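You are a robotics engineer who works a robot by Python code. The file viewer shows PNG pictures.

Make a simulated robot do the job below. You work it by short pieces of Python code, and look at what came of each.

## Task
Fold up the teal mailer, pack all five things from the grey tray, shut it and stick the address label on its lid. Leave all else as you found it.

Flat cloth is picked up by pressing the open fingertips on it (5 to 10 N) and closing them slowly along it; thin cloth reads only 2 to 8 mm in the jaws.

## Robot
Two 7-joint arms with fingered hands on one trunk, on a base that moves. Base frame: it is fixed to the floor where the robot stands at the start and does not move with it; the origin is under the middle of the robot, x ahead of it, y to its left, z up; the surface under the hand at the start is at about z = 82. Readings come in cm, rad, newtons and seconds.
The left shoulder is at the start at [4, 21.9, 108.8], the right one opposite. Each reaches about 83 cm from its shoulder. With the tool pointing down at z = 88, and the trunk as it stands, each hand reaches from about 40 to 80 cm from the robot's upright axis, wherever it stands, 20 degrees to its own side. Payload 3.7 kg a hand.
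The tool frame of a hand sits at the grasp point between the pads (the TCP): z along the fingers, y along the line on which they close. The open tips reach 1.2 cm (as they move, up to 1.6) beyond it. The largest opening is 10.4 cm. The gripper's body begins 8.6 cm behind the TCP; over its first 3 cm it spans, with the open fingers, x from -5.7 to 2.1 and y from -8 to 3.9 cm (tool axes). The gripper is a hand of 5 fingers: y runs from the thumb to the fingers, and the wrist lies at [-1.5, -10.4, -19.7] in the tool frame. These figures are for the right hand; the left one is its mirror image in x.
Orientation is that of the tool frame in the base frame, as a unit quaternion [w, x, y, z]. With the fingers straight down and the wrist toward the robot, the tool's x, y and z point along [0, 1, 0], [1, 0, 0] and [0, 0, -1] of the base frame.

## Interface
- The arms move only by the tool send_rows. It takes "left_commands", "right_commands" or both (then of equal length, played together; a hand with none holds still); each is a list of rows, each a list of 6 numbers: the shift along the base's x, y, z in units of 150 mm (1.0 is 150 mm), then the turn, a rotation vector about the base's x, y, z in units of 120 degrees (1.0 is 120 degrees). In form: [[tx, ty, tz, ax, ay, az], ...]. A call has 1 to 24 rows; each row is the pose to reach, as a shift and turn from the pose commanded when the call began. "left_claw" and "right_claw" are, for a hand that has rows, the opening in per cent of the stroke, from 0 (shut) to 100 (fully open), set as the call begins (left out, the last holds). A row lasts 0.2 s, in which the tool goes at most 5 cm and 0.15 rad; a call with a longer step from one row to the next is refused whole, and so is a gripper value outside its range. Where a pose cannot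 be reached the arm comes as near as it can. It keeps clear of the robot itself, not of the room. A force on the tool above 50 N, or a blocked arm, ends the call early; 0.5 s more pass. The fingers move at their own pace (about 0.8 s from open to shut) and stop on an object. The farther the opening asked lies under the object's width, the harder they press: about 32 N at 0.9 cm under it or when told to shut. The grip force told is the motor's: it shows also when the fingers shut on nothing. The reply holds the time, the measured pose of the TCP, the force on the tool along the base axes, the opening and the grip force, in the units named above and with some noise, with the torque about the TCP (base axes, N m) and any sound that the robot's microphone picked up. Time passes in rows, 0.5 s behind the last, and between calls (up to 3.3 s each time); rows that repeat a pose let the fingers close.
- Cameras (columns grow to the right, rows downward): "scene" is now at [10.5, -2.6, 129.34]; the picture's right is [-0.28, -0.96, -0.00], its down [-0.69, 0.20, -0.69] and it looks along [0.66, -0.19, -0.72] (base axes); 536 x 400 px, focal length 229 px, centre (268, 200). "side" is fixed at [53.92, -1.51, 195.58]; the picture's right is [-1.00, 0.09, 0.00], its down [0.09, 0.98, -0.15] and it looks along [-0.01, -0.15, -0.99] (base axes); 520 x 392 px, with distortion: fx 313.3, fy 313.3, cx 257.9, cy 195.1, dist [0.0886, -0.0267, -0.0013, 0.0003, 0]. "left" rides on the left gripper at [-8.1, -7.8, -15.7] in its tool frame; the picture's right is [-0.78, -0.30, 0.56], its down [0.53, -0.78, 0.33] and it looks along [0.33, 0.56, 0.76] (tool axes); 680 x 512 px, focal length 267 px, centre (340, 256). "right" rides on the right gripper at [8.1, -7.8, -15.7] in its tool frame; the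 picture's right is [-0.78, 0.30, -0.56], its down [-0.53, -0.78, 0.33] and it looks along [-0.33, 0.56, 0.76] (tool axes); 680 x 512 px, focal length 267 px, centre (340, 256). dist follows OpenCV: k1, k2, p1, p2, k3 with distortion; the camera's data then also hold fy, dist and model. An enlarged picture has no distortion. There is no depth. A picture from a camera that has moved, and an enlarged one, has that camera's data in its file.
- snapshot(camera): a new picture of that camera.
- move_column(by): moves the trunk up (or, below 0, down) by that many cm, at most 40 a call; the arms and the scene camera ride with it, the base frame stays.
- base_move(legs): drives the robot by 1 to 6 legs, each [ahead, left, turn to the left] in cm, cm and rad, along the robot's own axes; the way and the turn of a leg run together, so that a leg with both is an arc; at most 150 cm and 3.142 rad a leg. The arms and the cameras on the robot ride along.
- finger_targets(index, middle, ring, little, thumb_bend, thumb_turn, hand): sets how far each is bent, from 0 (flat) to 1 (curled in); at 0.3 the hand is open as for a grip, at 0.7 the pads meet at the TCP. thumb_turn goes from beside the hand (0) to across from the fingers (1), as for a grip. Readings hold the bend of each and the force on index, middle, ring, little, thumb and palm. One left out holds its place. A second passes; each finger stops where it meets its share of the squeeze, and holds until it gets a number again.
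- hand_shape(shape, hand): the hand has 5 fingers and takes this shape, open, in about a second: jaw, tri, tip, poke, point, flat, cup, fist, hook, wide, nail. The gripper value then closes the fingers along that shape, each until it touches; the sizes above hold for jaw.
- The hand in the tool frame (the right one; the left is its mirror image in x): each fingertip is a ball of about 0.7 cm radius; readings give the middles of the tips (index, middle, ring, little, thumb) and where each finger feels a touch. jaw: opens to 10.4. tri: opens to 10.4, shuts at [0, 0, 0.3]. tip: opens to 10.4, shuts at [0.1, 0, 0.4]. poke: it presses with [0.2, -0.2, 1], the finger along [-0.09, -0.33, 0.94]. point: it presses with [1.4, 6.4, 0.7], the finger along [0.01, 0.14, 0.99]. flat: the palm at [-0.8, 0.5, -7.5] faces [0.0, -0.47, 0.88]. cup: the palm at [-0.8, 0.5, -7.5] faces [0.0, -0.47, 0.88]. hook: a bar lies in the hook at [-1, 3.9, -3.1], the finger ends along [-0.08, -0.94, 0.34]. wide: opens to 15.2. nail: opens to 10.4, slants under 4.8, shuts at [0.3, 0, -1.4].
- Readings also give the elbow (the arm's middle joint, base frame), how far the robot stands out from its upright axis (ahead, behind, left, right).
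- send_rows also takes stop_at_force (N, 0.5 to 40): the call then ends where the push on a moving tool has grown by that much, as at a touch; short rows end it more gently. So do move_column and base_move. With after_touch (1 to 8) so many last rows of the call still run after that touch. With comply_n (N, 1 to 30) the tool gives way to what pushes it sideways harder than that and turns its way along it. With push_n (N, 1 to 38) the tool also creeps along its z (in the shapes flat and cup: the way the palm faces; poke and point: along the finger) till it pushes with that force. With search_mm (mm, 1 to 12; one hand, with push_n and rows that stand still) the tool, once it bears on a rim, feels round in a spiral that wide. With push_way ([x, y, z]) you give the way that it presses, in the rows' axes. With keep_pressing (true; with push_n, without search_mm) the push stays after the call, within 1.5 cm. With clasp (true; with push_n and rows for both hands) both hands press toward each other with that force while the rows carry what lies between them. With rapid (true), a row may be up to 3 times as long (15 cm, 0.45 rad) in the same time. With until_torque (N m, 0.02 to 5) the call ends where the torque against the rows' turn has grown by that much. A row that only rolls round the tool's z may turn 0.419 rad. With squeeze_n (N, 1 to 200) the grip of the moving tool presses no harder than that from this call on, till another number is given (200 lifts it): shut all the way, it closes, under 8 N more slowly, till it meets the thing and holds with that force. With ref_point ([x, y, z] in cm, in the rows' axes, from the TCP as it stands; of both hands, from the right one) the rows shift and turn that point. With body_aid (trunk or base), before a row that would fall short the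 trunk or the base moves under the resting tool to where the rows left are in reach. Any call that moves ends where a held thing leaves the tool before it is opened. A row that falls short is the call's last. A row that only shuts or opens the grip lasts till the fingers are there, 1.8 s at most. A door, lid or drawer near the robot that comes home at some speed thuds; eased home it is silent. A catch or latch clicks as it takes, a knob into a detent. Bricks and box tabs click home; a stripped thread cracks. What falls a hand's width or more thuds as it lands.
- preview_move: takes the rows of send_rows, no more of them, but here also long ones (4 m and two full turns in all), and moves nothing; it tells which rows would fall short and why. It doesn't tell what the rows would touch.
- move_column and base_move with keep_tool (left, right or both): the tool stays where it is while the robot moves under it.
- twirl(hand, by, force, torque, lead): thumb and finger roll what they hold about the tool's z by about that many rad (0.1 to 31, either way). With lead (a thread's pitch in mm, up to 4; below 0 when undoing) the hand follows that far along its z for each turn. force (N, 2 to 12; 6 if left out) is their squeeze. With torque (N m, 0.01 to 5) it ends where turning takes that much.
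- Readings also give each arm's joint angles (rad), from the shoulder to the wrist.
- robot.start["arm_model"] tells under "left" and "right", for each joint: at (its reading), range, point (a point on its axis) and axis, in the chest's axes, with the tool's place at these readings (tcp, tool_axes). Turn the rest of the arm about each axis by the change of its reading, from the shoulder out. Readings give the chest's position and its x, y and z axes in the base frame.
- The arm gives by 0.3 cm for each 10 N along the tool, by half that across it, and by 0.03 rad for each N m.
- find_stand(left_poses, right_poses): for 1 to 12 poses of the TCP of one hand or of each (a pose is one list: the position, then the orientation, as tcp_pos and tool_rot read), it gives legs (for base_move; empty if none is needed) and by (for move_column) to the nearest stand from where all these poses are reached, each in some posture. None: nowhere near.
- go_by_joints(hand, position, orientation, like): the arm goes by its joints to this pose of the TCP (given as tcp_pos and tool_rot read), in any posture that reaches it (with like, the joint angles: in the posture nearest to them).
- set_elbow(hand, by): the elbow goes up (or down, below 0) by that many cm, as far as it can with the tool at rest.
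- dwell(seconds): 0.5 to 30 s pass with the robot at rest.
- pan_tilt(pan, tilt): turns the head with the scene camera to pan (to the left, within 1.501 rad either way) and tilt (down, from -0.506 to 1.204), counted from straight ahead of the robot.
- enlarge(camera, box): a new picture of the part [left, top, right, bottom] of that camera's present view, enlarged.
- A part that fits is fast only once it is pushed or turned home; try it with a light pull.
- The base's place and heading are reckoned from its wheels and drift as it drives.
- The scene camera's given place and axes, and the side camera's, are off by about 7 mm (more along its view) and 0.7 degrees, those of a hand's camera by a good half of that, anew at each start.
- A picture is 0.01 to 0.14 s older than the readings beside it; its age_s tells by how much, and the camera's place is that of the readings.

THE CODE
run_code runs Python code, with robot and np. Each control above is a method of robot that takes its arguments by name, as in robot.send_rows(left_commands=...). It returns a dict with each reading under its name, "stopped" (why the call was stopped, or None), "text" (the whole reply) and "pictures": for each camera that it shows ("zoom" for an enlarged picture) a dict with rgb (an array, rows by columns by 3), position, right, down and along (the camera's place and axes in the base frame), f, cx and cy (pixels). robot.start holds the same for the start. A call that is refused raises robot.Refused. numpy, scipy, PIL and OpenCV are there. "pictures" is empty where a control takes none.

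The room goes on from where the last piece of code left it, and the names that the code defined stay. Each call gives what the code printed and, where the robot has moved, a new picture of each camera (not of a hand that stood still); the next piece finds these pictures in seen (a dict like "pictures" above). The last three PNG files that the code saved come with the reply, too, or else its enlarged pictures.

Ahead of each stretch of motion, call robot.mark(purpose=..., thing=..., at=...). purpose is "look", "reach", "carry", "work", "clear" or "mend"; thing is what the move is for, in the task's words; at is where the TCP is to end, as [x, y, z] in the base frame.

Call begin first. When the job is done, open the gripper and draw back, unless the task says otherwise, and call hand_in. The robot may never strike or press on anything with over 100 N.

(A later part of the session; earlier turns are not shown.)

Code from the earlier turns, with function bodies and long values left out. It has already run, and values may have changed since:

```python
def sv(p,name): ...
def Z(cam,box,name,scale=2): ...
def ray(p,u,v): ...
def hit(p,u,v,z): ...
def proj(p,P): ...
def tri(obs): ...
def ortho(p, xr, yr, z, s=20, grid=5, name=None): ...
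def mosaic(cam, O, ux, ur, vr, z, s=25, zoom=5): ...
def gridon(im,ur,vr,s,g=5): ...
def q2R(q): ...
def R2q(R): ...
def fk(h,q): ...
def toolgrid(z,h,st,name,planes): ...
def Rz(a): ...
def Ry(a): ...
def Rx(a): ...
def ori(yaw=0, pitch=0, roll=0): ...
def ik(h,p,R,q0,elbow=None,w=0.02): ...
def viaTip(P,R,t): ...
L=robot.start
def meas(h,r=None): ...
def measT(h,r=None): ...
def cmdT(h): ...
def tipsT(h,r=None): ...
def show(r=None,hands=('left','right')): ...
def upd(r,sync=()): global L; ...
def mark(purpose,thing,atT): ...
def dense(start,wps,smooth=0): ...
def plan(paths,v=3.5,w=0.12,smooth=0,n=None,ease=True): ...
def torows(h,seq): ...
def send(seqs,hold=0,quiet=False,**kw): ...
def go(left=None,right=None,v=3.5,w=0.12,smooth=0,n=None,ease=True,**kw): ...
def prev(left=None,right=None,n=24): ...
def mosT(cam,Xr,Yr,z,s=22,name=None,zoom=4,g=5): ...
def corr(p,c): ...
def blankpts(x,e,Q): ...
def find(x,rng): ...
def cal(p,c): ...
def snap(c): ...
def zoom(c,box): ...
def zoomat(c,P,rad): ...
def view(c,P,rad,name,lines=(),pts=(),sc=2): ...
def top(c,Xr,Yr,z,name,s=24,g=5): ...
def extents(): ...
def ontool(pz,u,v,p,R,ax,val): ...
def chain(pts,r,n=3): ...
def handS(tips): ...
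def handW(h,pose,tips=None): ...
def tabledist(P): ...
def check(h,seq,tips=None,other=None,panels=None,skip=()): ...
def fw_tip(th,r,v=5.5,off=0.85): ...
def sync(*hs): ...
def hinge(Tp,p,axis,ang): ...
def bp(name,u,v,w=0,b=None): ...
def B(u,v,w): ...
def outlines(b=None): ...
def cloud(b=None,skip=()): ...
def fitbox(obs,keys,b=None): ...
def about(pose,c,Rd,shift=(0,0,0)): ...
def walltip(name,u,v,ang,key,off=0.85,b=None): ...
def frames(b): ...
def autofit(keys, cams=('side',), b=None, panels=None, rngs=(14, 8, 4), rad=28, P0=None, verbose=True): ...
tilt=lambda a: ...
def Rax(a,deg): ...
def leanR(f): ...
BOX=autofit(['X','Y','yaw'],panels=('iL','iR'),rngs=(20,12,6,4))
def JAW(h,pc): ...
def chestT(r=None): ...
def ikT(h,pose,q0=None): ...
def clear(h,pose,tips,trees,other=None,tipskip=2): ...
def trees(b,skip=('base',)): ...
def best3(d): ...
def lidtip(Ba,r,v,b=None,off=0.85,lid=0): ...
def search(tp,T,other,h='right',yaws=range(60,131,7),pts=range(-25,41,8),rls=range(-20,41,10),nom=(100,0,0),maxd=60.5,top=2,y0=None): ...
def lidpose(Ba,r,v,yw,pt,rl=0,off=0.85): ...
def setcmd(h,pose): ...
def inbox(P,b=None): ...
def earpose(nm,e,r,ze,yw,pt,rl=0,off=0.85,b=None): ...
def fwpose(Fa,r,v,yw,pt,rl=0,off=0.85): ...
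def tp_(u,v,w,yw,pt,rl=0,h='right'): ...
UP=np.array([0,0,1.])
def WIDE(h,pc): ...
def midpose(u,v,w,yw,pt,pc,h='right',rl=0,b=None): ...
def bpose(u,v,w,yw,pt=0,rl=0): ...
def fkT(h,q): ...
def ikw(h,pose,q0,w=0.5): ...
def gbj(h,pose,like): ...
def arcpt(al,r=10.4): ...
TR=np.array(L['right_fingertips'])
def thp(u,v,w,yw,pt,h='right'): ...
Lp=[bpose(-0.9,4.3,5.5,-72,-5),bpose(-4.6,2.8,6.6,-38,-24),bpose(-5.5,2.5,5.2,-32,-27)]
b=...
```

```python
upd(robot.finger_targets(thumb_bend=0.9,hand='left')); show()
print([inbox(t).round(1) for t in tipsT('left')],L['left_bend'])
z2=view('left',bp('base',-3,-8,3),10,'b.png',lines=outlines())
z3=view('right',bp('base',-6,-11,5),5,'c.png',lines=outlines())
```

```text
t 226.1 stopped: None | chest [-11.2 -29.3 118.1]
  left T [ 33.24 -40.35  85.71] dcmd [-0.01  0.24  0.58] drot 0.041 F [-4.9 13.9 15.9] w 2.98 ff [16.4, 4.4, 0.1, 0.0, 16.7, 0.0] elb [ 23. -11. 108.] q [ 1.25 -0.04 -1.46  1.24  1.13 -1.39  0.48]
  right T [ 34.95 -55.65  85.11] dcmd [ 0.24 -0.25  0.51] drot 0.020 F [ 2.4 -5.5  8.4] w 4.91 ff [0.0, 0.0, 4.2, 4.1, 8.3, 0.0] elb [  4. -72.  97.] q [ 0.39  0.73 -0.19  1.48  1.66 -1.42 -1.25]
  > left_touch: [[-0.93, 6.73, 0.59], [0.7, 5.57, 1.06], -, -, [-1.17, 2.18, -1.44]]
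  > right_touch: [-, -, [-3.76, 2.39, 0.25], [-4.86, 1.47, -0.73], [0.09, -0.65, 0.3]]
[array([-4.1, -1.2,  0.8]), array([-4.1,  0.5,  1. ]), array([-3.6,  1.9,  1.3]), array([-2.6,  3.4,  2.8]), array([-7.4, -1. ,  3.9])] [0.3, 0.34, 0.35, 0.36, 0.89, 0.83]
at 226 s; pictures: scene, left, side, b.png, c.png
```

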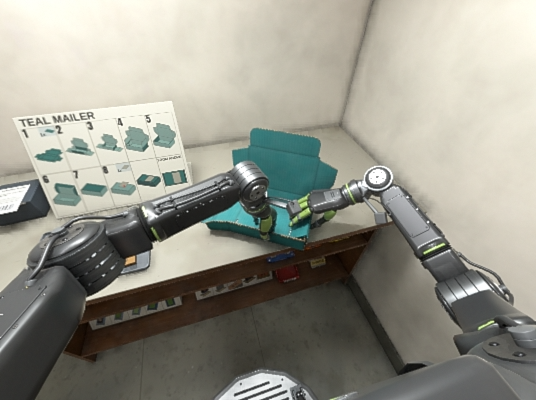

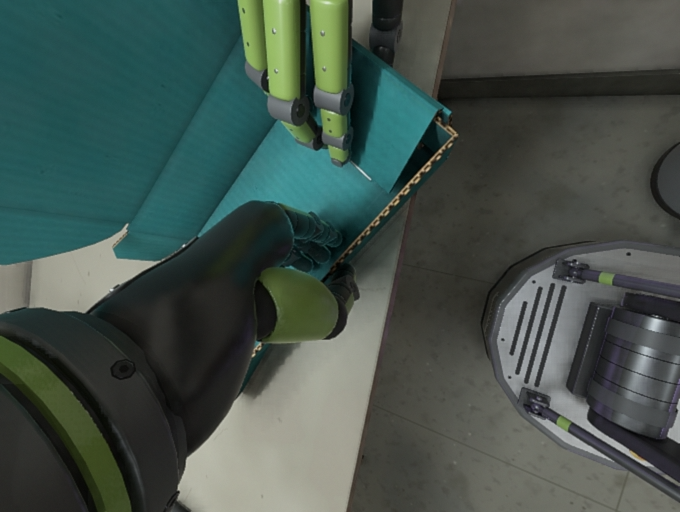

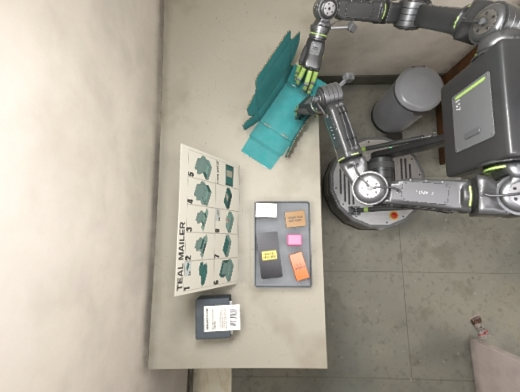

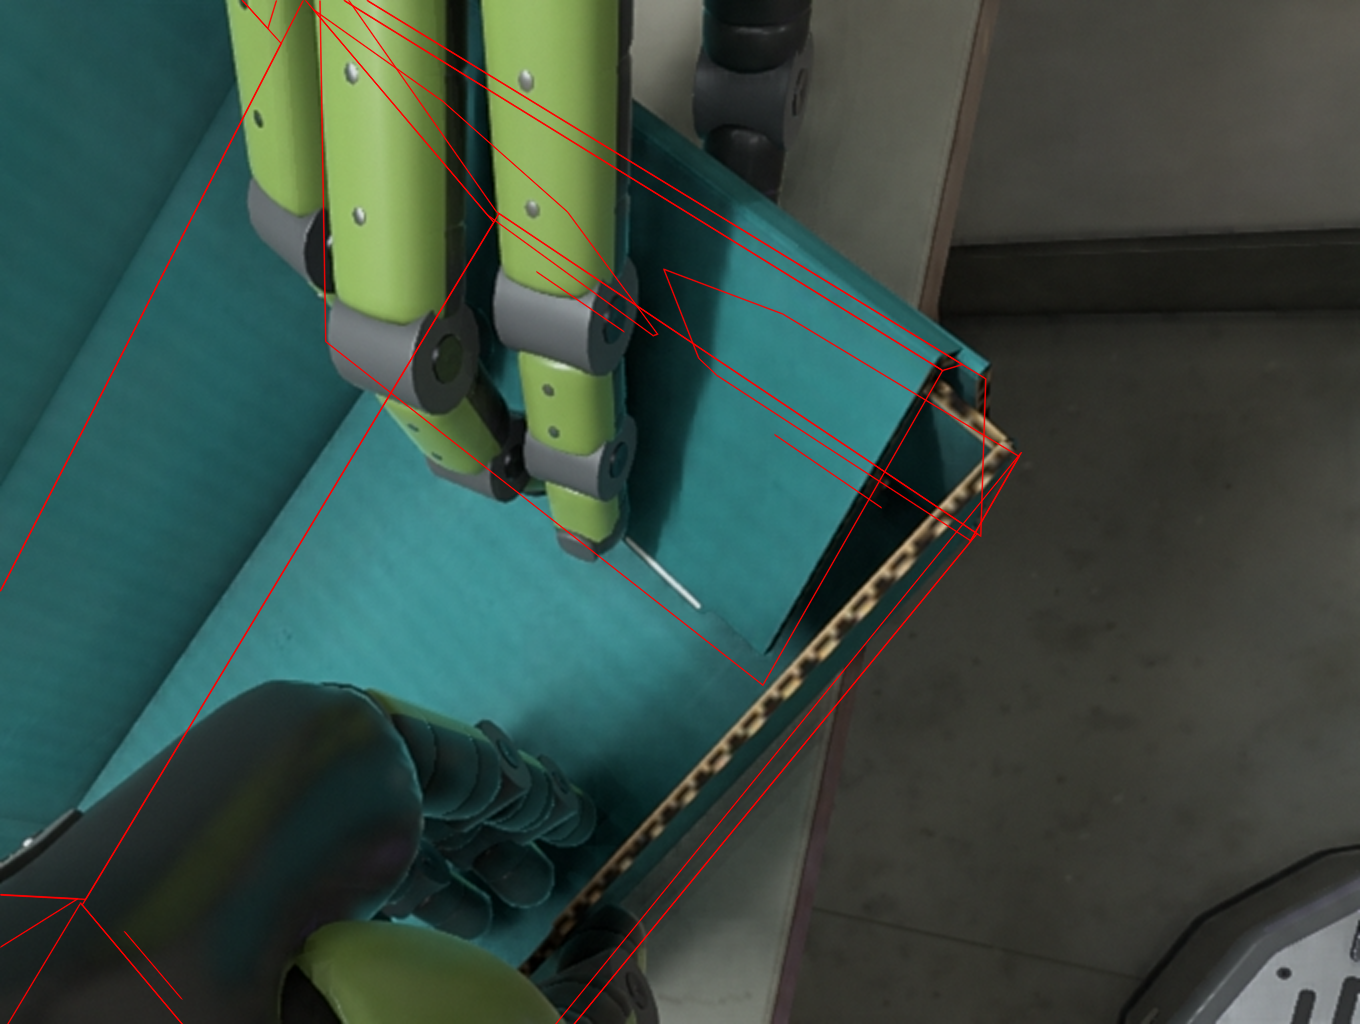

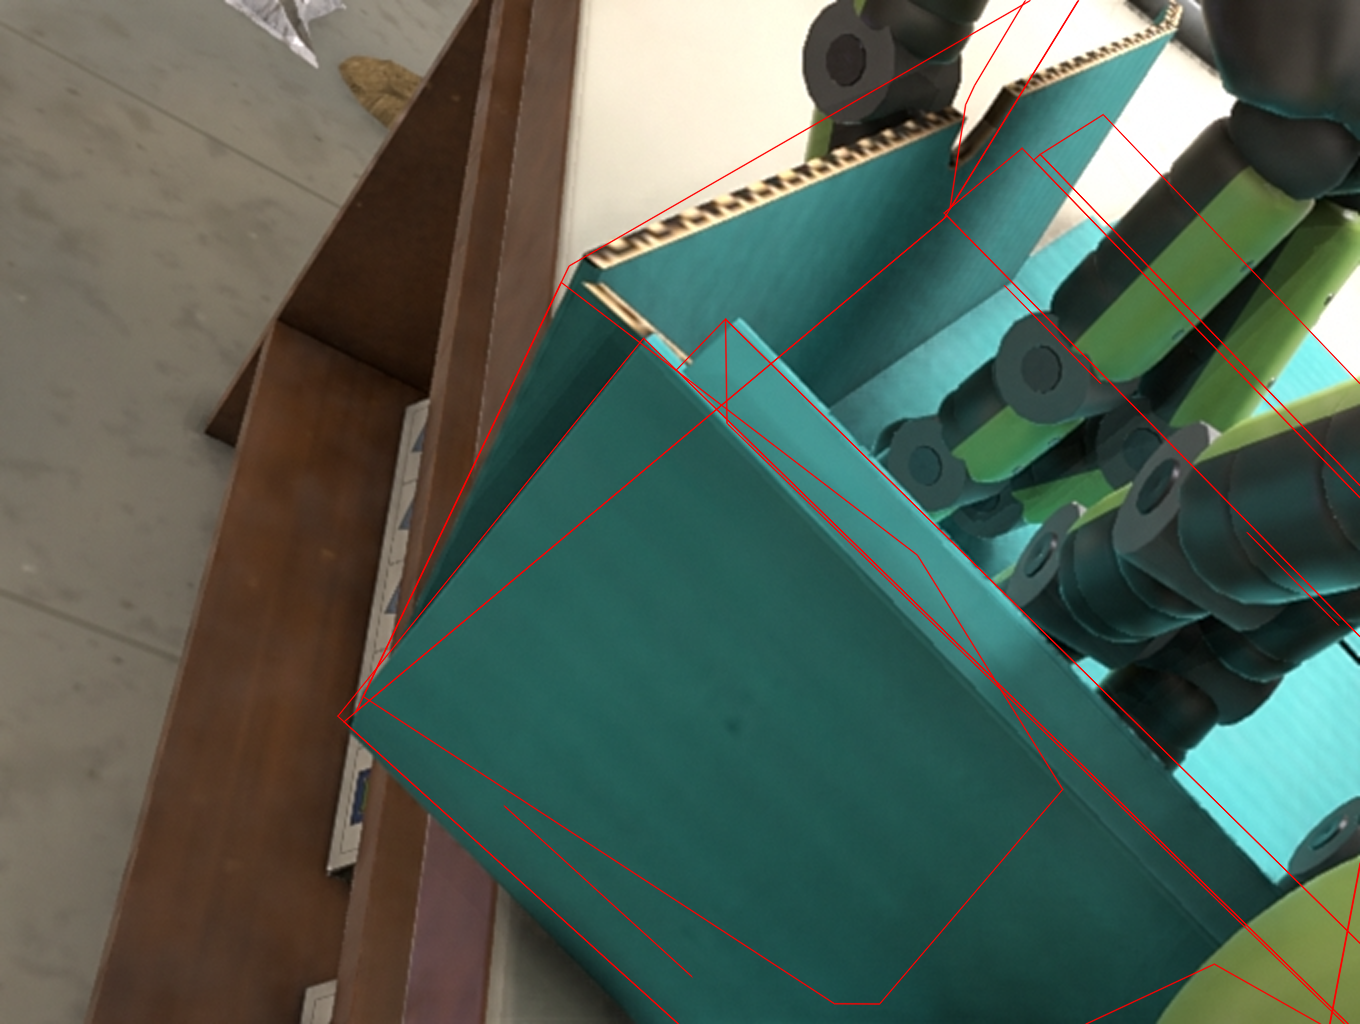

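```python
b=autofit(['X','Y','yaw','B'],cams=('side',),b=dict(BOX,X=42,Y=-46,yaw=-33.5),rngs=(16,10,6,4),panels=('iL','dL','dR','tuck','eBL','eFL'),rad=28,P0=B(3,0,3))
BOX.update(b); ub,vb=Rz(BOX['yaw'])[:,0],Rz(BOX['yaw'])[:,1]
z=view('side',bp('base',3,0,3),26,'a.png',lines=outlines())
print([inbox(t).round(1) for t in tipsT('left')]);print([inbox(t).round(1) for t in tipsT('right')])
OL=handW('left',measT('left'))
for yw in (108,100,95,90):
    p=thp(-0.8,-12.2,4.4,yw,28); print(yw,best3(clear('right',p,TR,trees(dict(BOX,tR=30,iR=55),()),OL,tipskip=0)),'other %.1f'%clear('right',p,TR,{},OL)['other'],ikT('right',p)[1:4:2])
```

```text
{'X': 41.56, 'Y': -46.41, 'yaw': -33.27, 'B': 82.41} [109] med res 0.26
[array([-5.2, -1.1,  0.8]), array([-5.3,  0.5,  1. ]), array([-4.9,  2. ,  1.3]), array([-4. ,  3.5,  2.8]), array([-8.5, -1.2,  3.9])]
[array([-2.7, -6.7,  4.1]), array([-0.8, -6.9,  4. ]), array([ 2.3, -7.6,  3.7]), array([ 3.6, -8.3,  4.4]), array([ -0.4, -12.4,   2.3])]
108 iR -0.6, sR 0.1, eFR 0.8 other 3.8 (np.float64(0.0006486899084079322), np.float64(0.6710287654835387))
100 iR -0.5, sR 0.1, eFR 0.8 other 4.0 (np.float64(0.0004179069894305096), np.float64(0.7662616258047219))
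95 iR -0.5, sR 0.1, eFR 0.8 other 4.2 (np.float64(0.0003111757907488526), np.float64(0.8272857093133481))
90 iR -0.5, sR 0.1, eFR 0.8 other 4.5 (np.float64(0.0002241475914869912), np.float64(0.8391489956649485))
at 226 s; pictures: a.png
```

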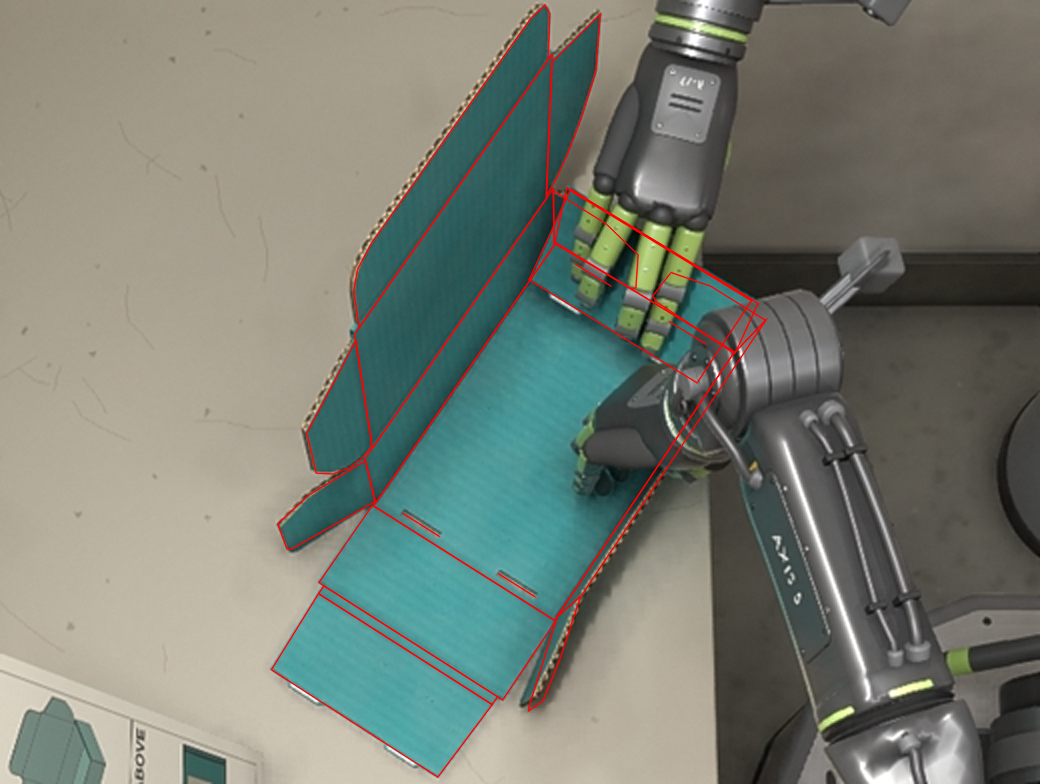

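```python
upd(robot.finger_targets(index=0.35,middle=0.35,ring=0.35,little=0.33,hand='right')); print(L['stopped'],L['right_finger forces'],L['left_finger forces'])
go(right=[thp(-0.7,-12.25,4.3,92,28)],v=1.0,w=0.08)
b=autofit(['X','Y','yaw','B'],cams=('side',),b=BOX,rngs=(16,10,6,4),panels=('iL','dL','dR','tuck','eBL'),rad=28,P0=B(3,0,3))
BOX.update(b)
print([inbox(t).round(1) for t in tipsT('left')]);print([inbox(t).round(1) for t in tipsT('right')])
b=dict(BOX,tR=30,iR=60,F=88)
z2=view('left',bp('base',-1,-9,3),11,'b.png',lines=outlines(b))
z3=view('right',bp('base',-5,-11,5),6,'c.png',lines=outlines(b))
```

```text
None [1.0, 0.0, 0.0, 0.0, 2.7, 0.0] [12.0, 5.6, 0.0, 0.1, 12.7, 0.0]
t 228.9 stopped: stopped in row 6 (right hand): the held thing left the tool; the commanded pose is now the measured one | chest [-10.8 -29.6 118. ]
  left T [ 33.51 -40.68  85.72] dcmd [ 0.27 -0.09  0.59] drot 0.050 F [0.2 1.3 1.9] w 2.48 ff [2.5, 3.5, 0.1, 0.1, 4.0, 0.0] elb [ 23. -11. 109.] q [ 1.25 -0.04 -1.47  1.25  1.12 -1.38  0.49]
  right T [ 35.26 -55.93  86.37] dcmd [0. 0. 0.] drot 0.000 F [ 0.1 -0.4  1.1] w 5.16 ff [0.3, 0.7, 0.0, 0.0, 0.9, 0.0] elb [ -0. -73.  96.] q [ 0.22  0.73 -0.05  1.61  1.69 -1.25 -1.13]
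  > left_touch: [[-0.78, 5.54, 0.46], [0.7, 5.69, 1.11], -, -, [-1.25, 3.75, -2.96]]
  > right_touch: [[0.74, 4.88, 0.8], [-1.13, 4.78, 0.95], -, -, [0.21, -0.71, 0.48]]
  > right joints allow a turn about the tool's z of: [2.443, -2.269]
  > stopped in row 6 (right hand): the held thing left the tool; the commanded pose is now the measured one
{'X': 42.84, 'Y': -47.16, 'yaw': -32.38, 'B': 82.47} [95] med res 0.25
[array([-6.5, -1.4,  0.9]), array([-6.4,  0.3,  0.9]), array([-6. ,  1.9,  1.4]), array([-4.9,  3.4,  2.9]), array([-7.8, -1.7,  4.5])]
[array([-2.9, -6.6,  6. ]), array([-1.2, -6.4,  6. ]), array([ 1.6, -6.3,  6.2]), array([ 2.6, -7.4,  7.3]), array([ -1.7, -12.5,   3.4])]
at 229 s; pictures: scene, right, left, side, b.png, c.png
```

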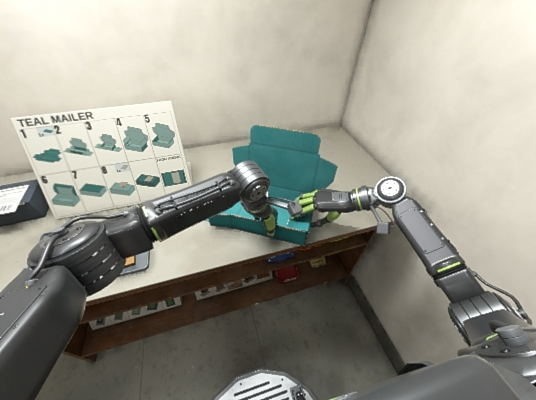

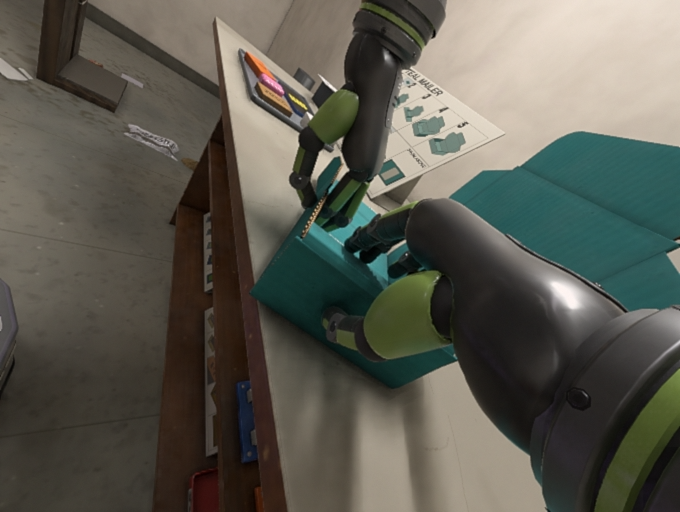

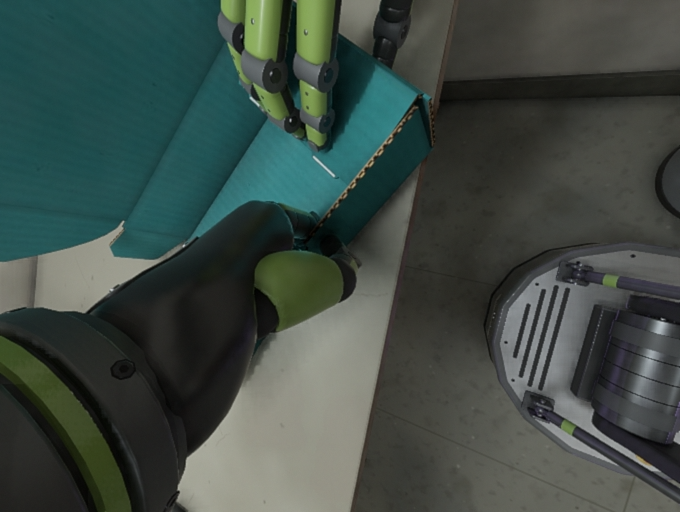

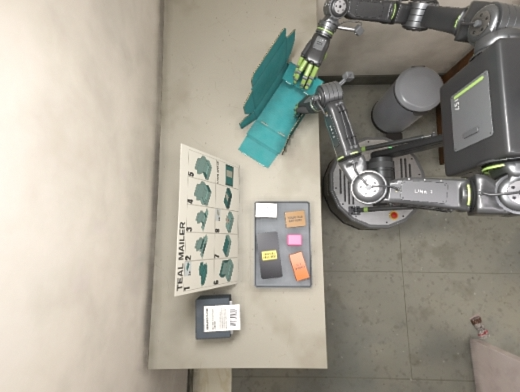

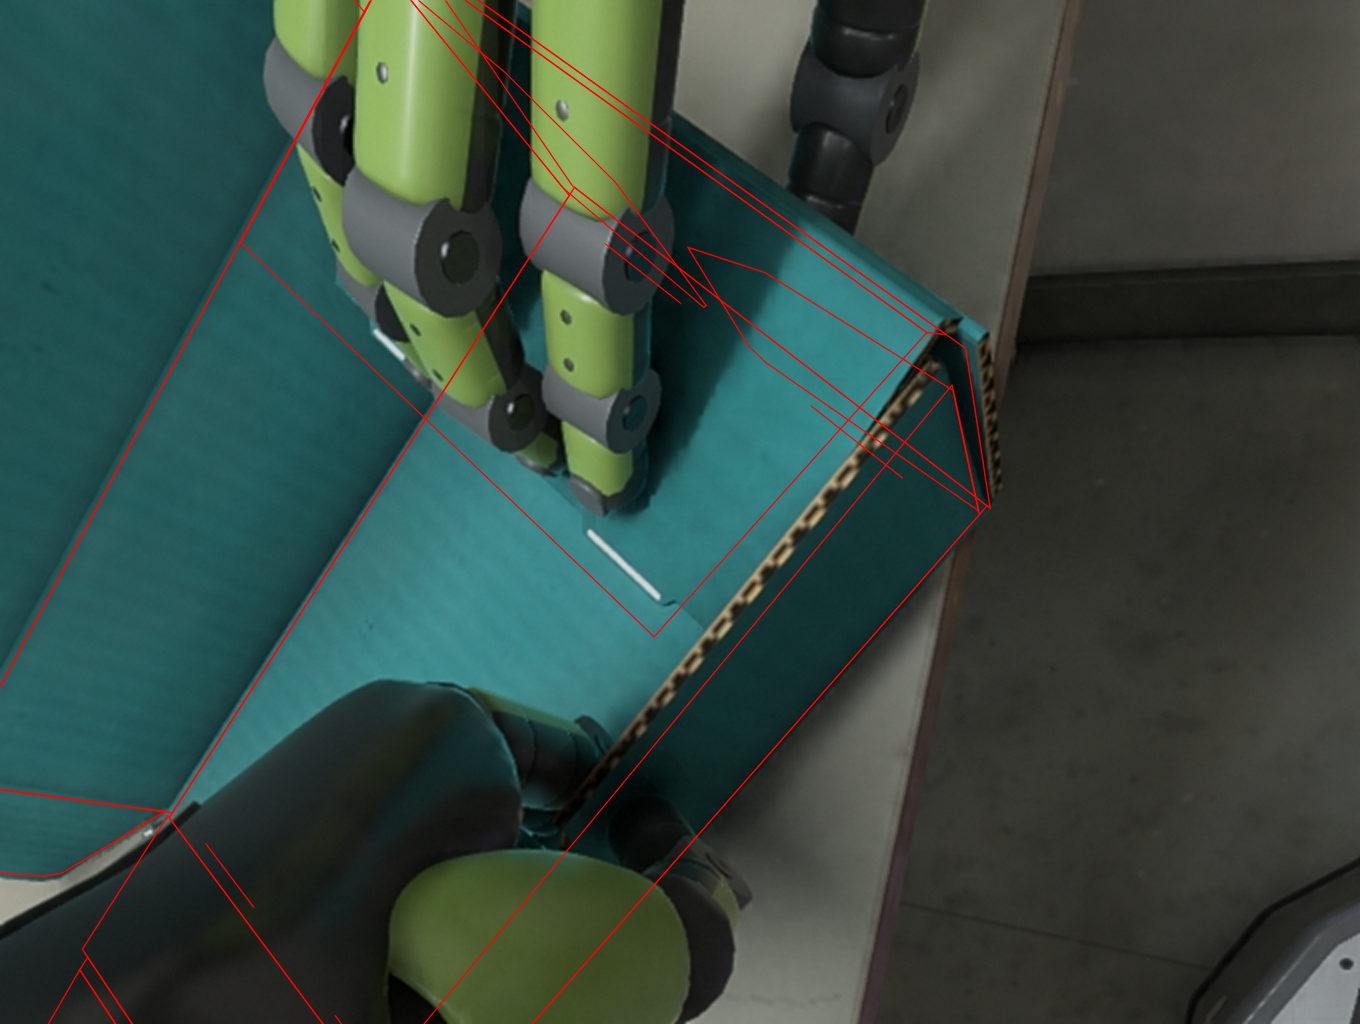

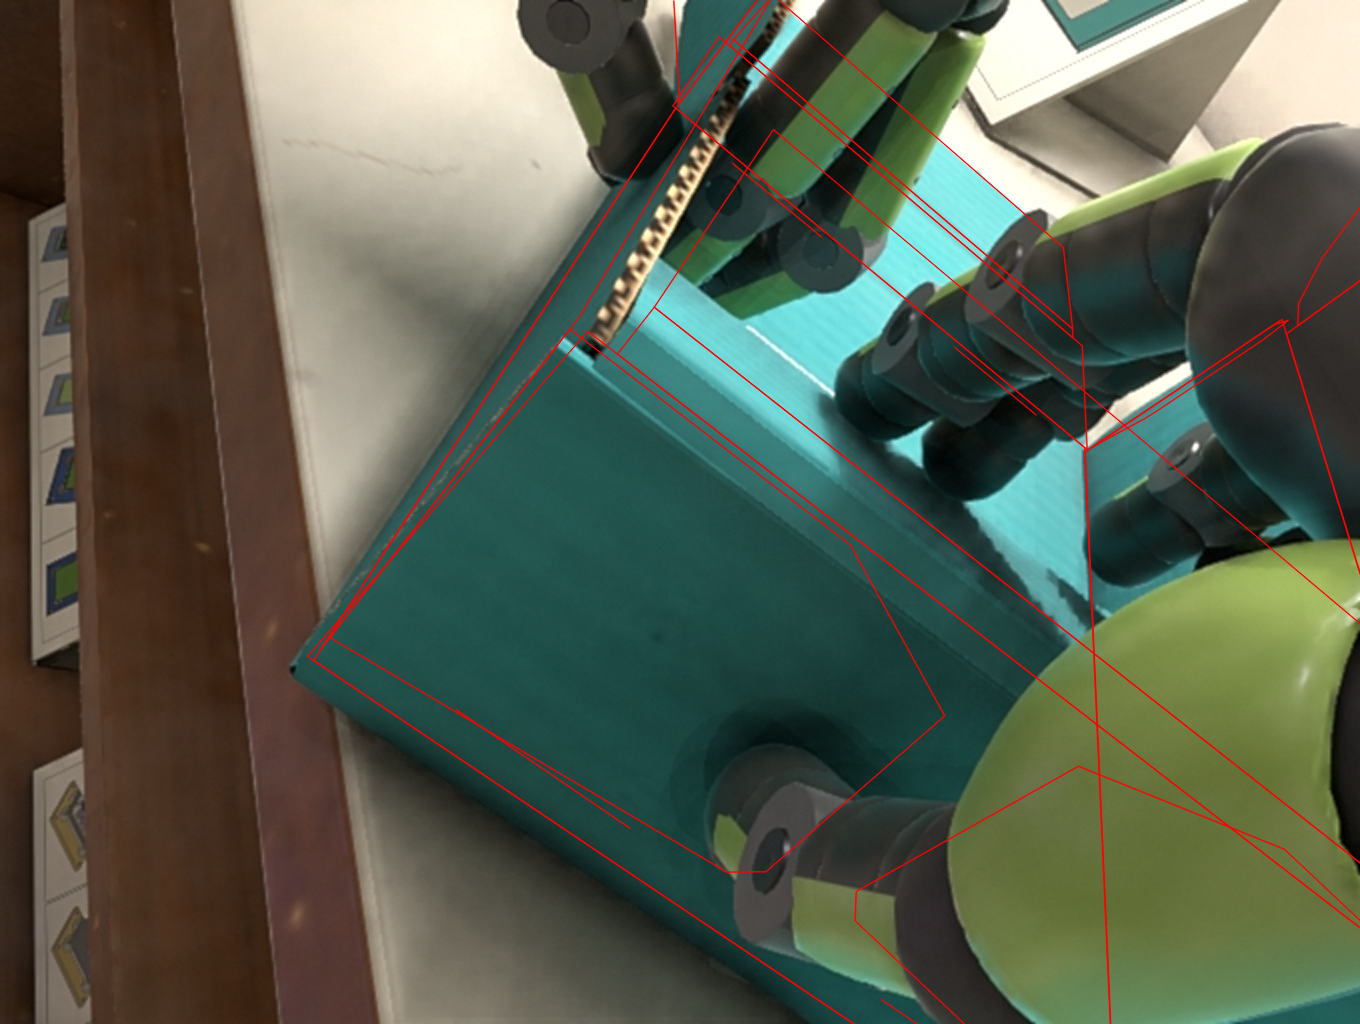

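```python
BOX.update(F=91)
mark('work','teal mailer: roll the right inner wall down',thp(-1.0,-12.15,1.9,90,18)[0])
go(right=[thp(-1.2,-12.15,2.9,90,22),thp(-1.0,-12.15,1.9,90,18)],v=0.6,w=0.05,hold=1)
print([inbox(t).round(1) for t in tipsT('right')])
b=dict(BOX,tR=70,iR=58)
z2=view('left',bp('base',-1,-9,3),11,'b.png',lines=outlines(b))
z3=view('right',bp('base',-5,-11,5),6,'c.png',lines=outlines(b))
z=view('side',bp('base',3,-4,3),18,'a.png',lines=outlines(b))
```

```text
t 231.1 stopped: stopped in row 7 (right hand): the held thing left the tool; the commanded pose is now the measured one | chest [-10.8 -29.6 118.1]
  left T [ 33.49 -40.68  85.77] dcmd [ 0.25 -0.09  0.64] drot 0.051 F [-1.3  0.5  0.3] w 2.45 ff [3.0, 2.9, 0.0, 0.1, 2.8, 0.0] elb [ 23. -11. 109.] q [ 1.25 -0.04 -1.47  1.25  1.12 -1.39  0.49]
  right T [ 36.24 -56.49  84.68] dcmd [0. 0. 0.] drot 0.000 F [-0.4 -0.5  1. ] w 4.98 ff [0.7, 0.1, 0.4, 0.0, 0.4, 0.0] elb [ -0. -73.  96.] q [ 0.24  0.75 -0.11  1.63  1.54 -1.18 -0.98]
  > left_touch: [[-0.81, 5.48, 0.44], [0.69, 5.81, 1.14], -, -, [-1.21, 3.88, -2.91]]
  > right_touch: [[0.63, 4.79, 0.76], -, [-3.87, 4.77, 0.36], -, [0.28, -0.48, 0.43]]
  > right joints allow a turn about the tool's z of: [2.618, -2.443]
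  > stopped in row 7 (right hand): the held thing left the tool; the commanded pose is now the measured one
[array([-1.2, -6.3,  3.7]), array([ 0.5, -6.2,  3.8]), array([ 3.3, -6.4,  4. ]), array([ 4.2, -7.5,  5.2]), array([ -0.9, -12.5,   1.9])]
at 231 s; pictures: scene, right, side, b.png, c.png, a.png
```

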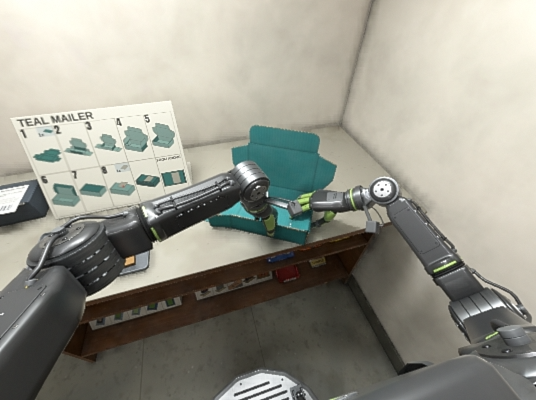

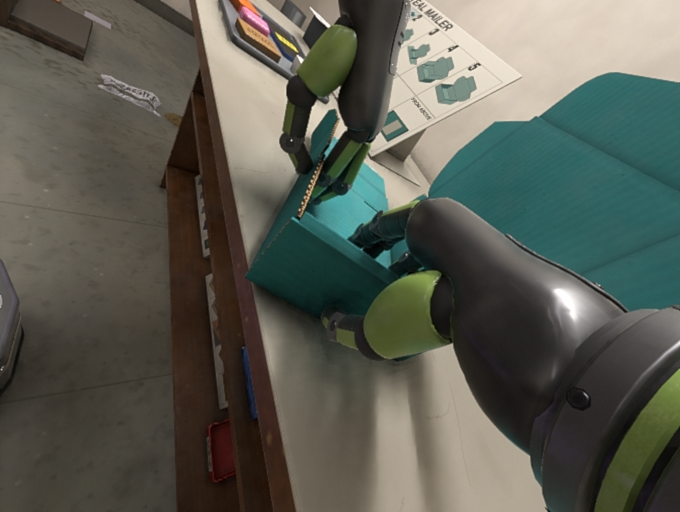

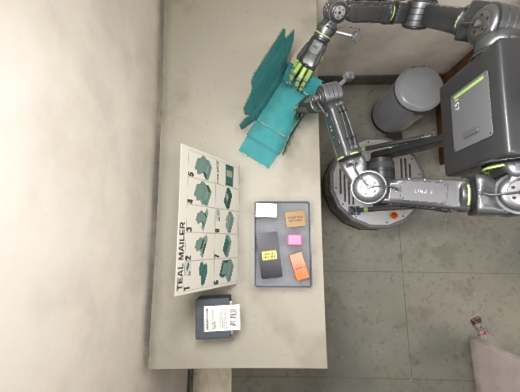

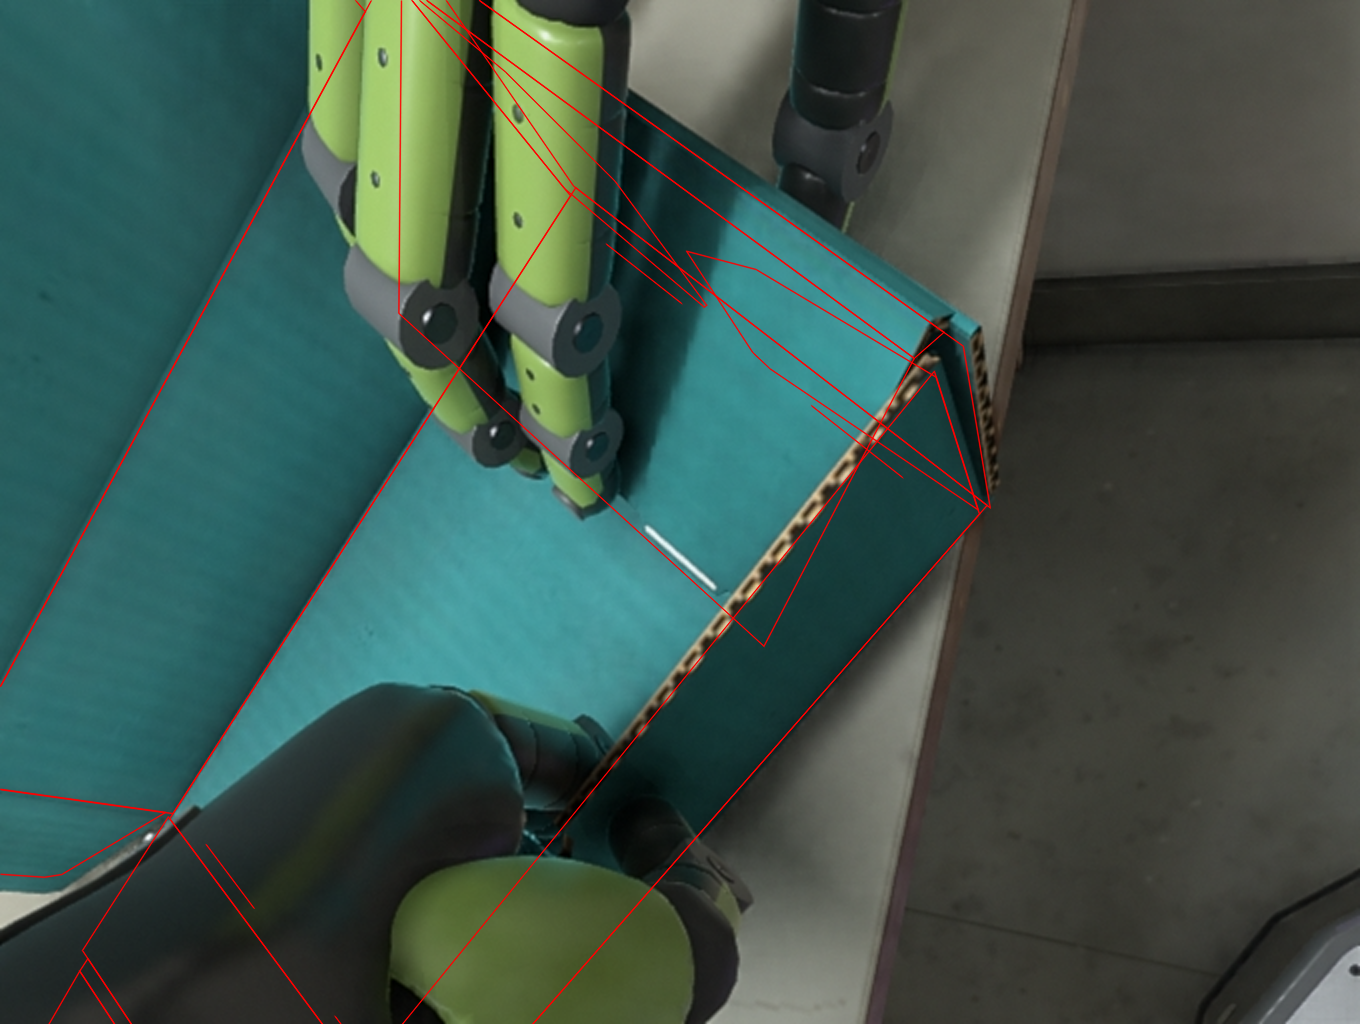

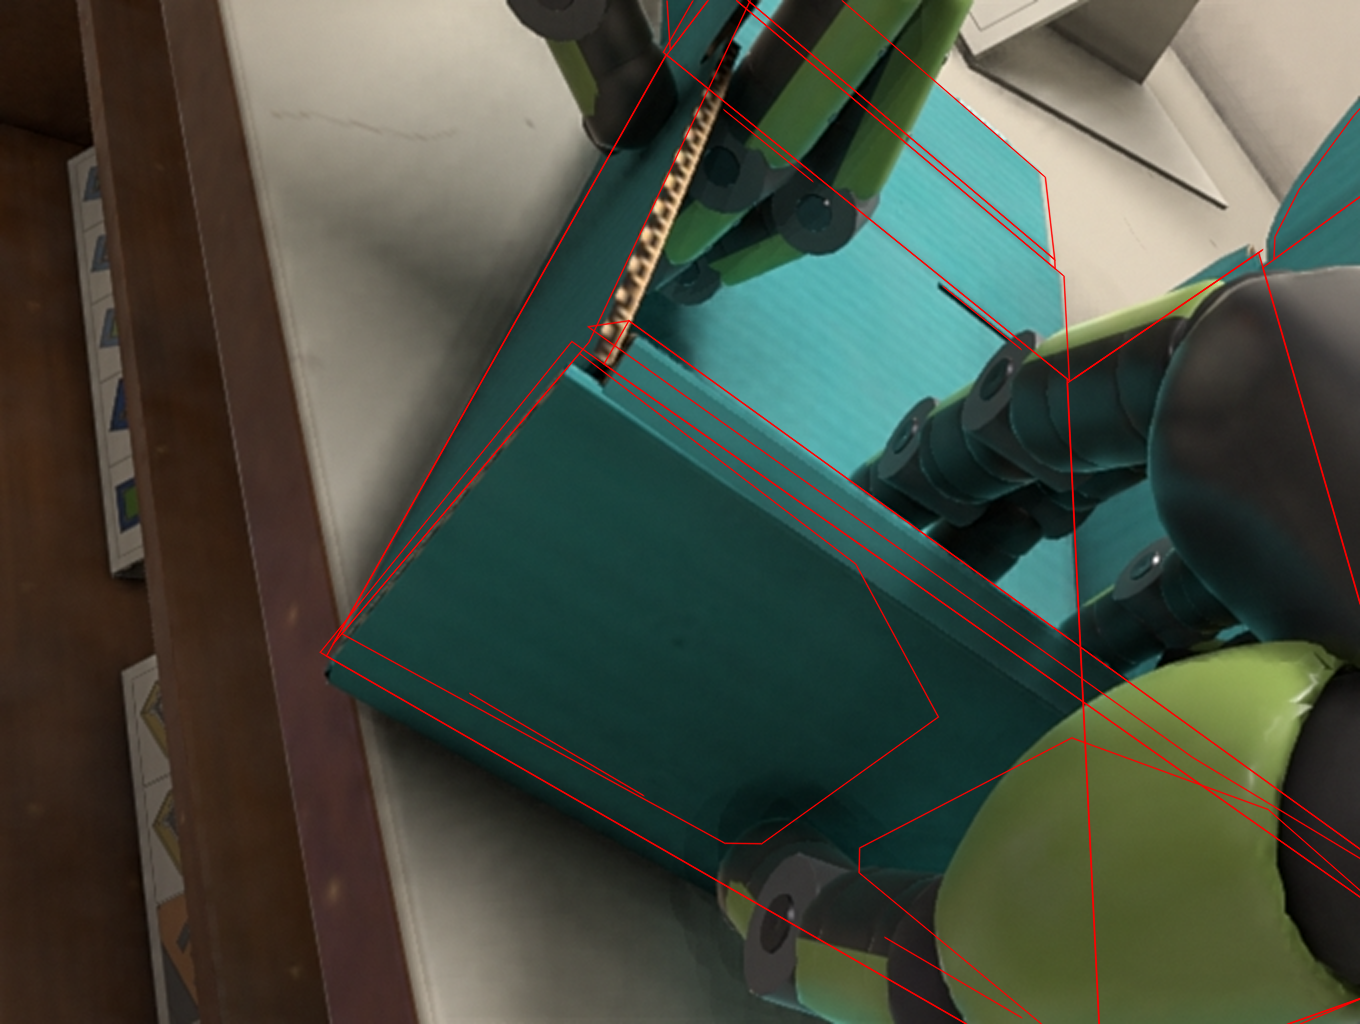

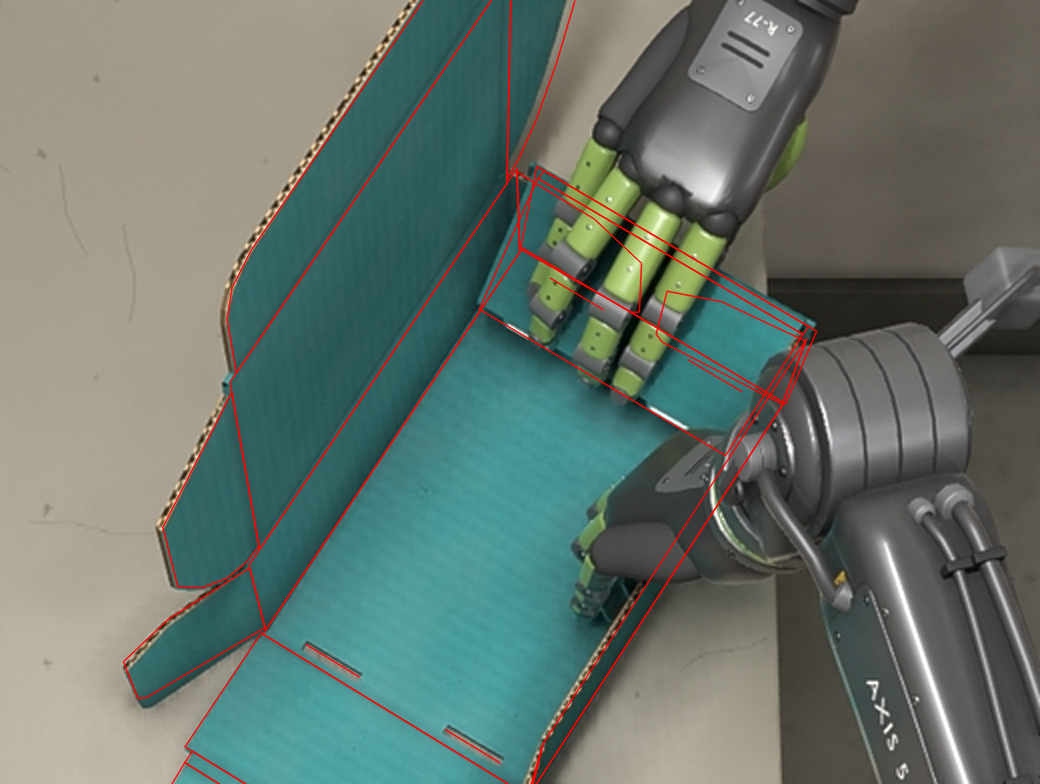

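```python
upd(robot.finger_targets(index=0.72,middle=0.72,ring=0.72,little=0.6,hand='right'))
show(); print([inbox(t).round(1) for t in tipsT('right')],L['right_bend'])
b=dict(BOX,sR=90,tR=90,iR=90,eFR=90,eBR=90)
z2=view('left',bp('base',-1,-9,3),11,'b.png',lines=outlines(b))
z3=view('right',bp('base',-5,-11,5),6,'c.png')
z=view('side',bp('base',3,-4,3),18,'a.png',lines=outlines(b))
```

```text
t 232.2 stopped: None | chest [-10.8 -29.6 118.1]
  left T [ 33.46 -40.91  85.75] dcmd [ 0.21 -0.31  0.62] drot 0.052 F [ 0.7 -1.3  0.6] w 2.5 ff [3.5, 3.3, 0.1, 0.0, 2.7, 0.0] elb [ 23. -11. 109.] q [ 1.26 -0.04 -1.46  1.25  1.12 -1.38  0.49]
  right T [ 36.3  -56.38  84.84] dcmd [0.06 0.11 0.16] drot 0.005 F [-0.3  3.2  2.3] w 4.22 ff [0.1, 0.1, 4.7, 0.0, 3.3, 0.1] elb [  0. -73.  96.] q [ 0.24  0.75 -0.11  1.63  1.54 -1.18 -0.98]
  > left_touch: [[-0.78, 5.59, 0.4], [0.7, 5.89, 1.02], -, -, [-1.2, 3.9, -2.99]]
  > right_touch: [-, -, [-3.18, 2.6, 0.38], -, [0.33, -0.8, 0.51]]
[array([-1.2, -6.9,  3.4]), array([ 0.8, -7.5,  3.3]), array([ 2.5, -8.3,  3.4]), array([ 4.2, -7.9,  5. ]), array([ -0.9, -12.5,   1.9])] [0.41, 0.45, 0.52, 0.46, 0.66, 1.0]
at 232 s; pictures: scene, right, side, b.png, c.png, a.png
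```

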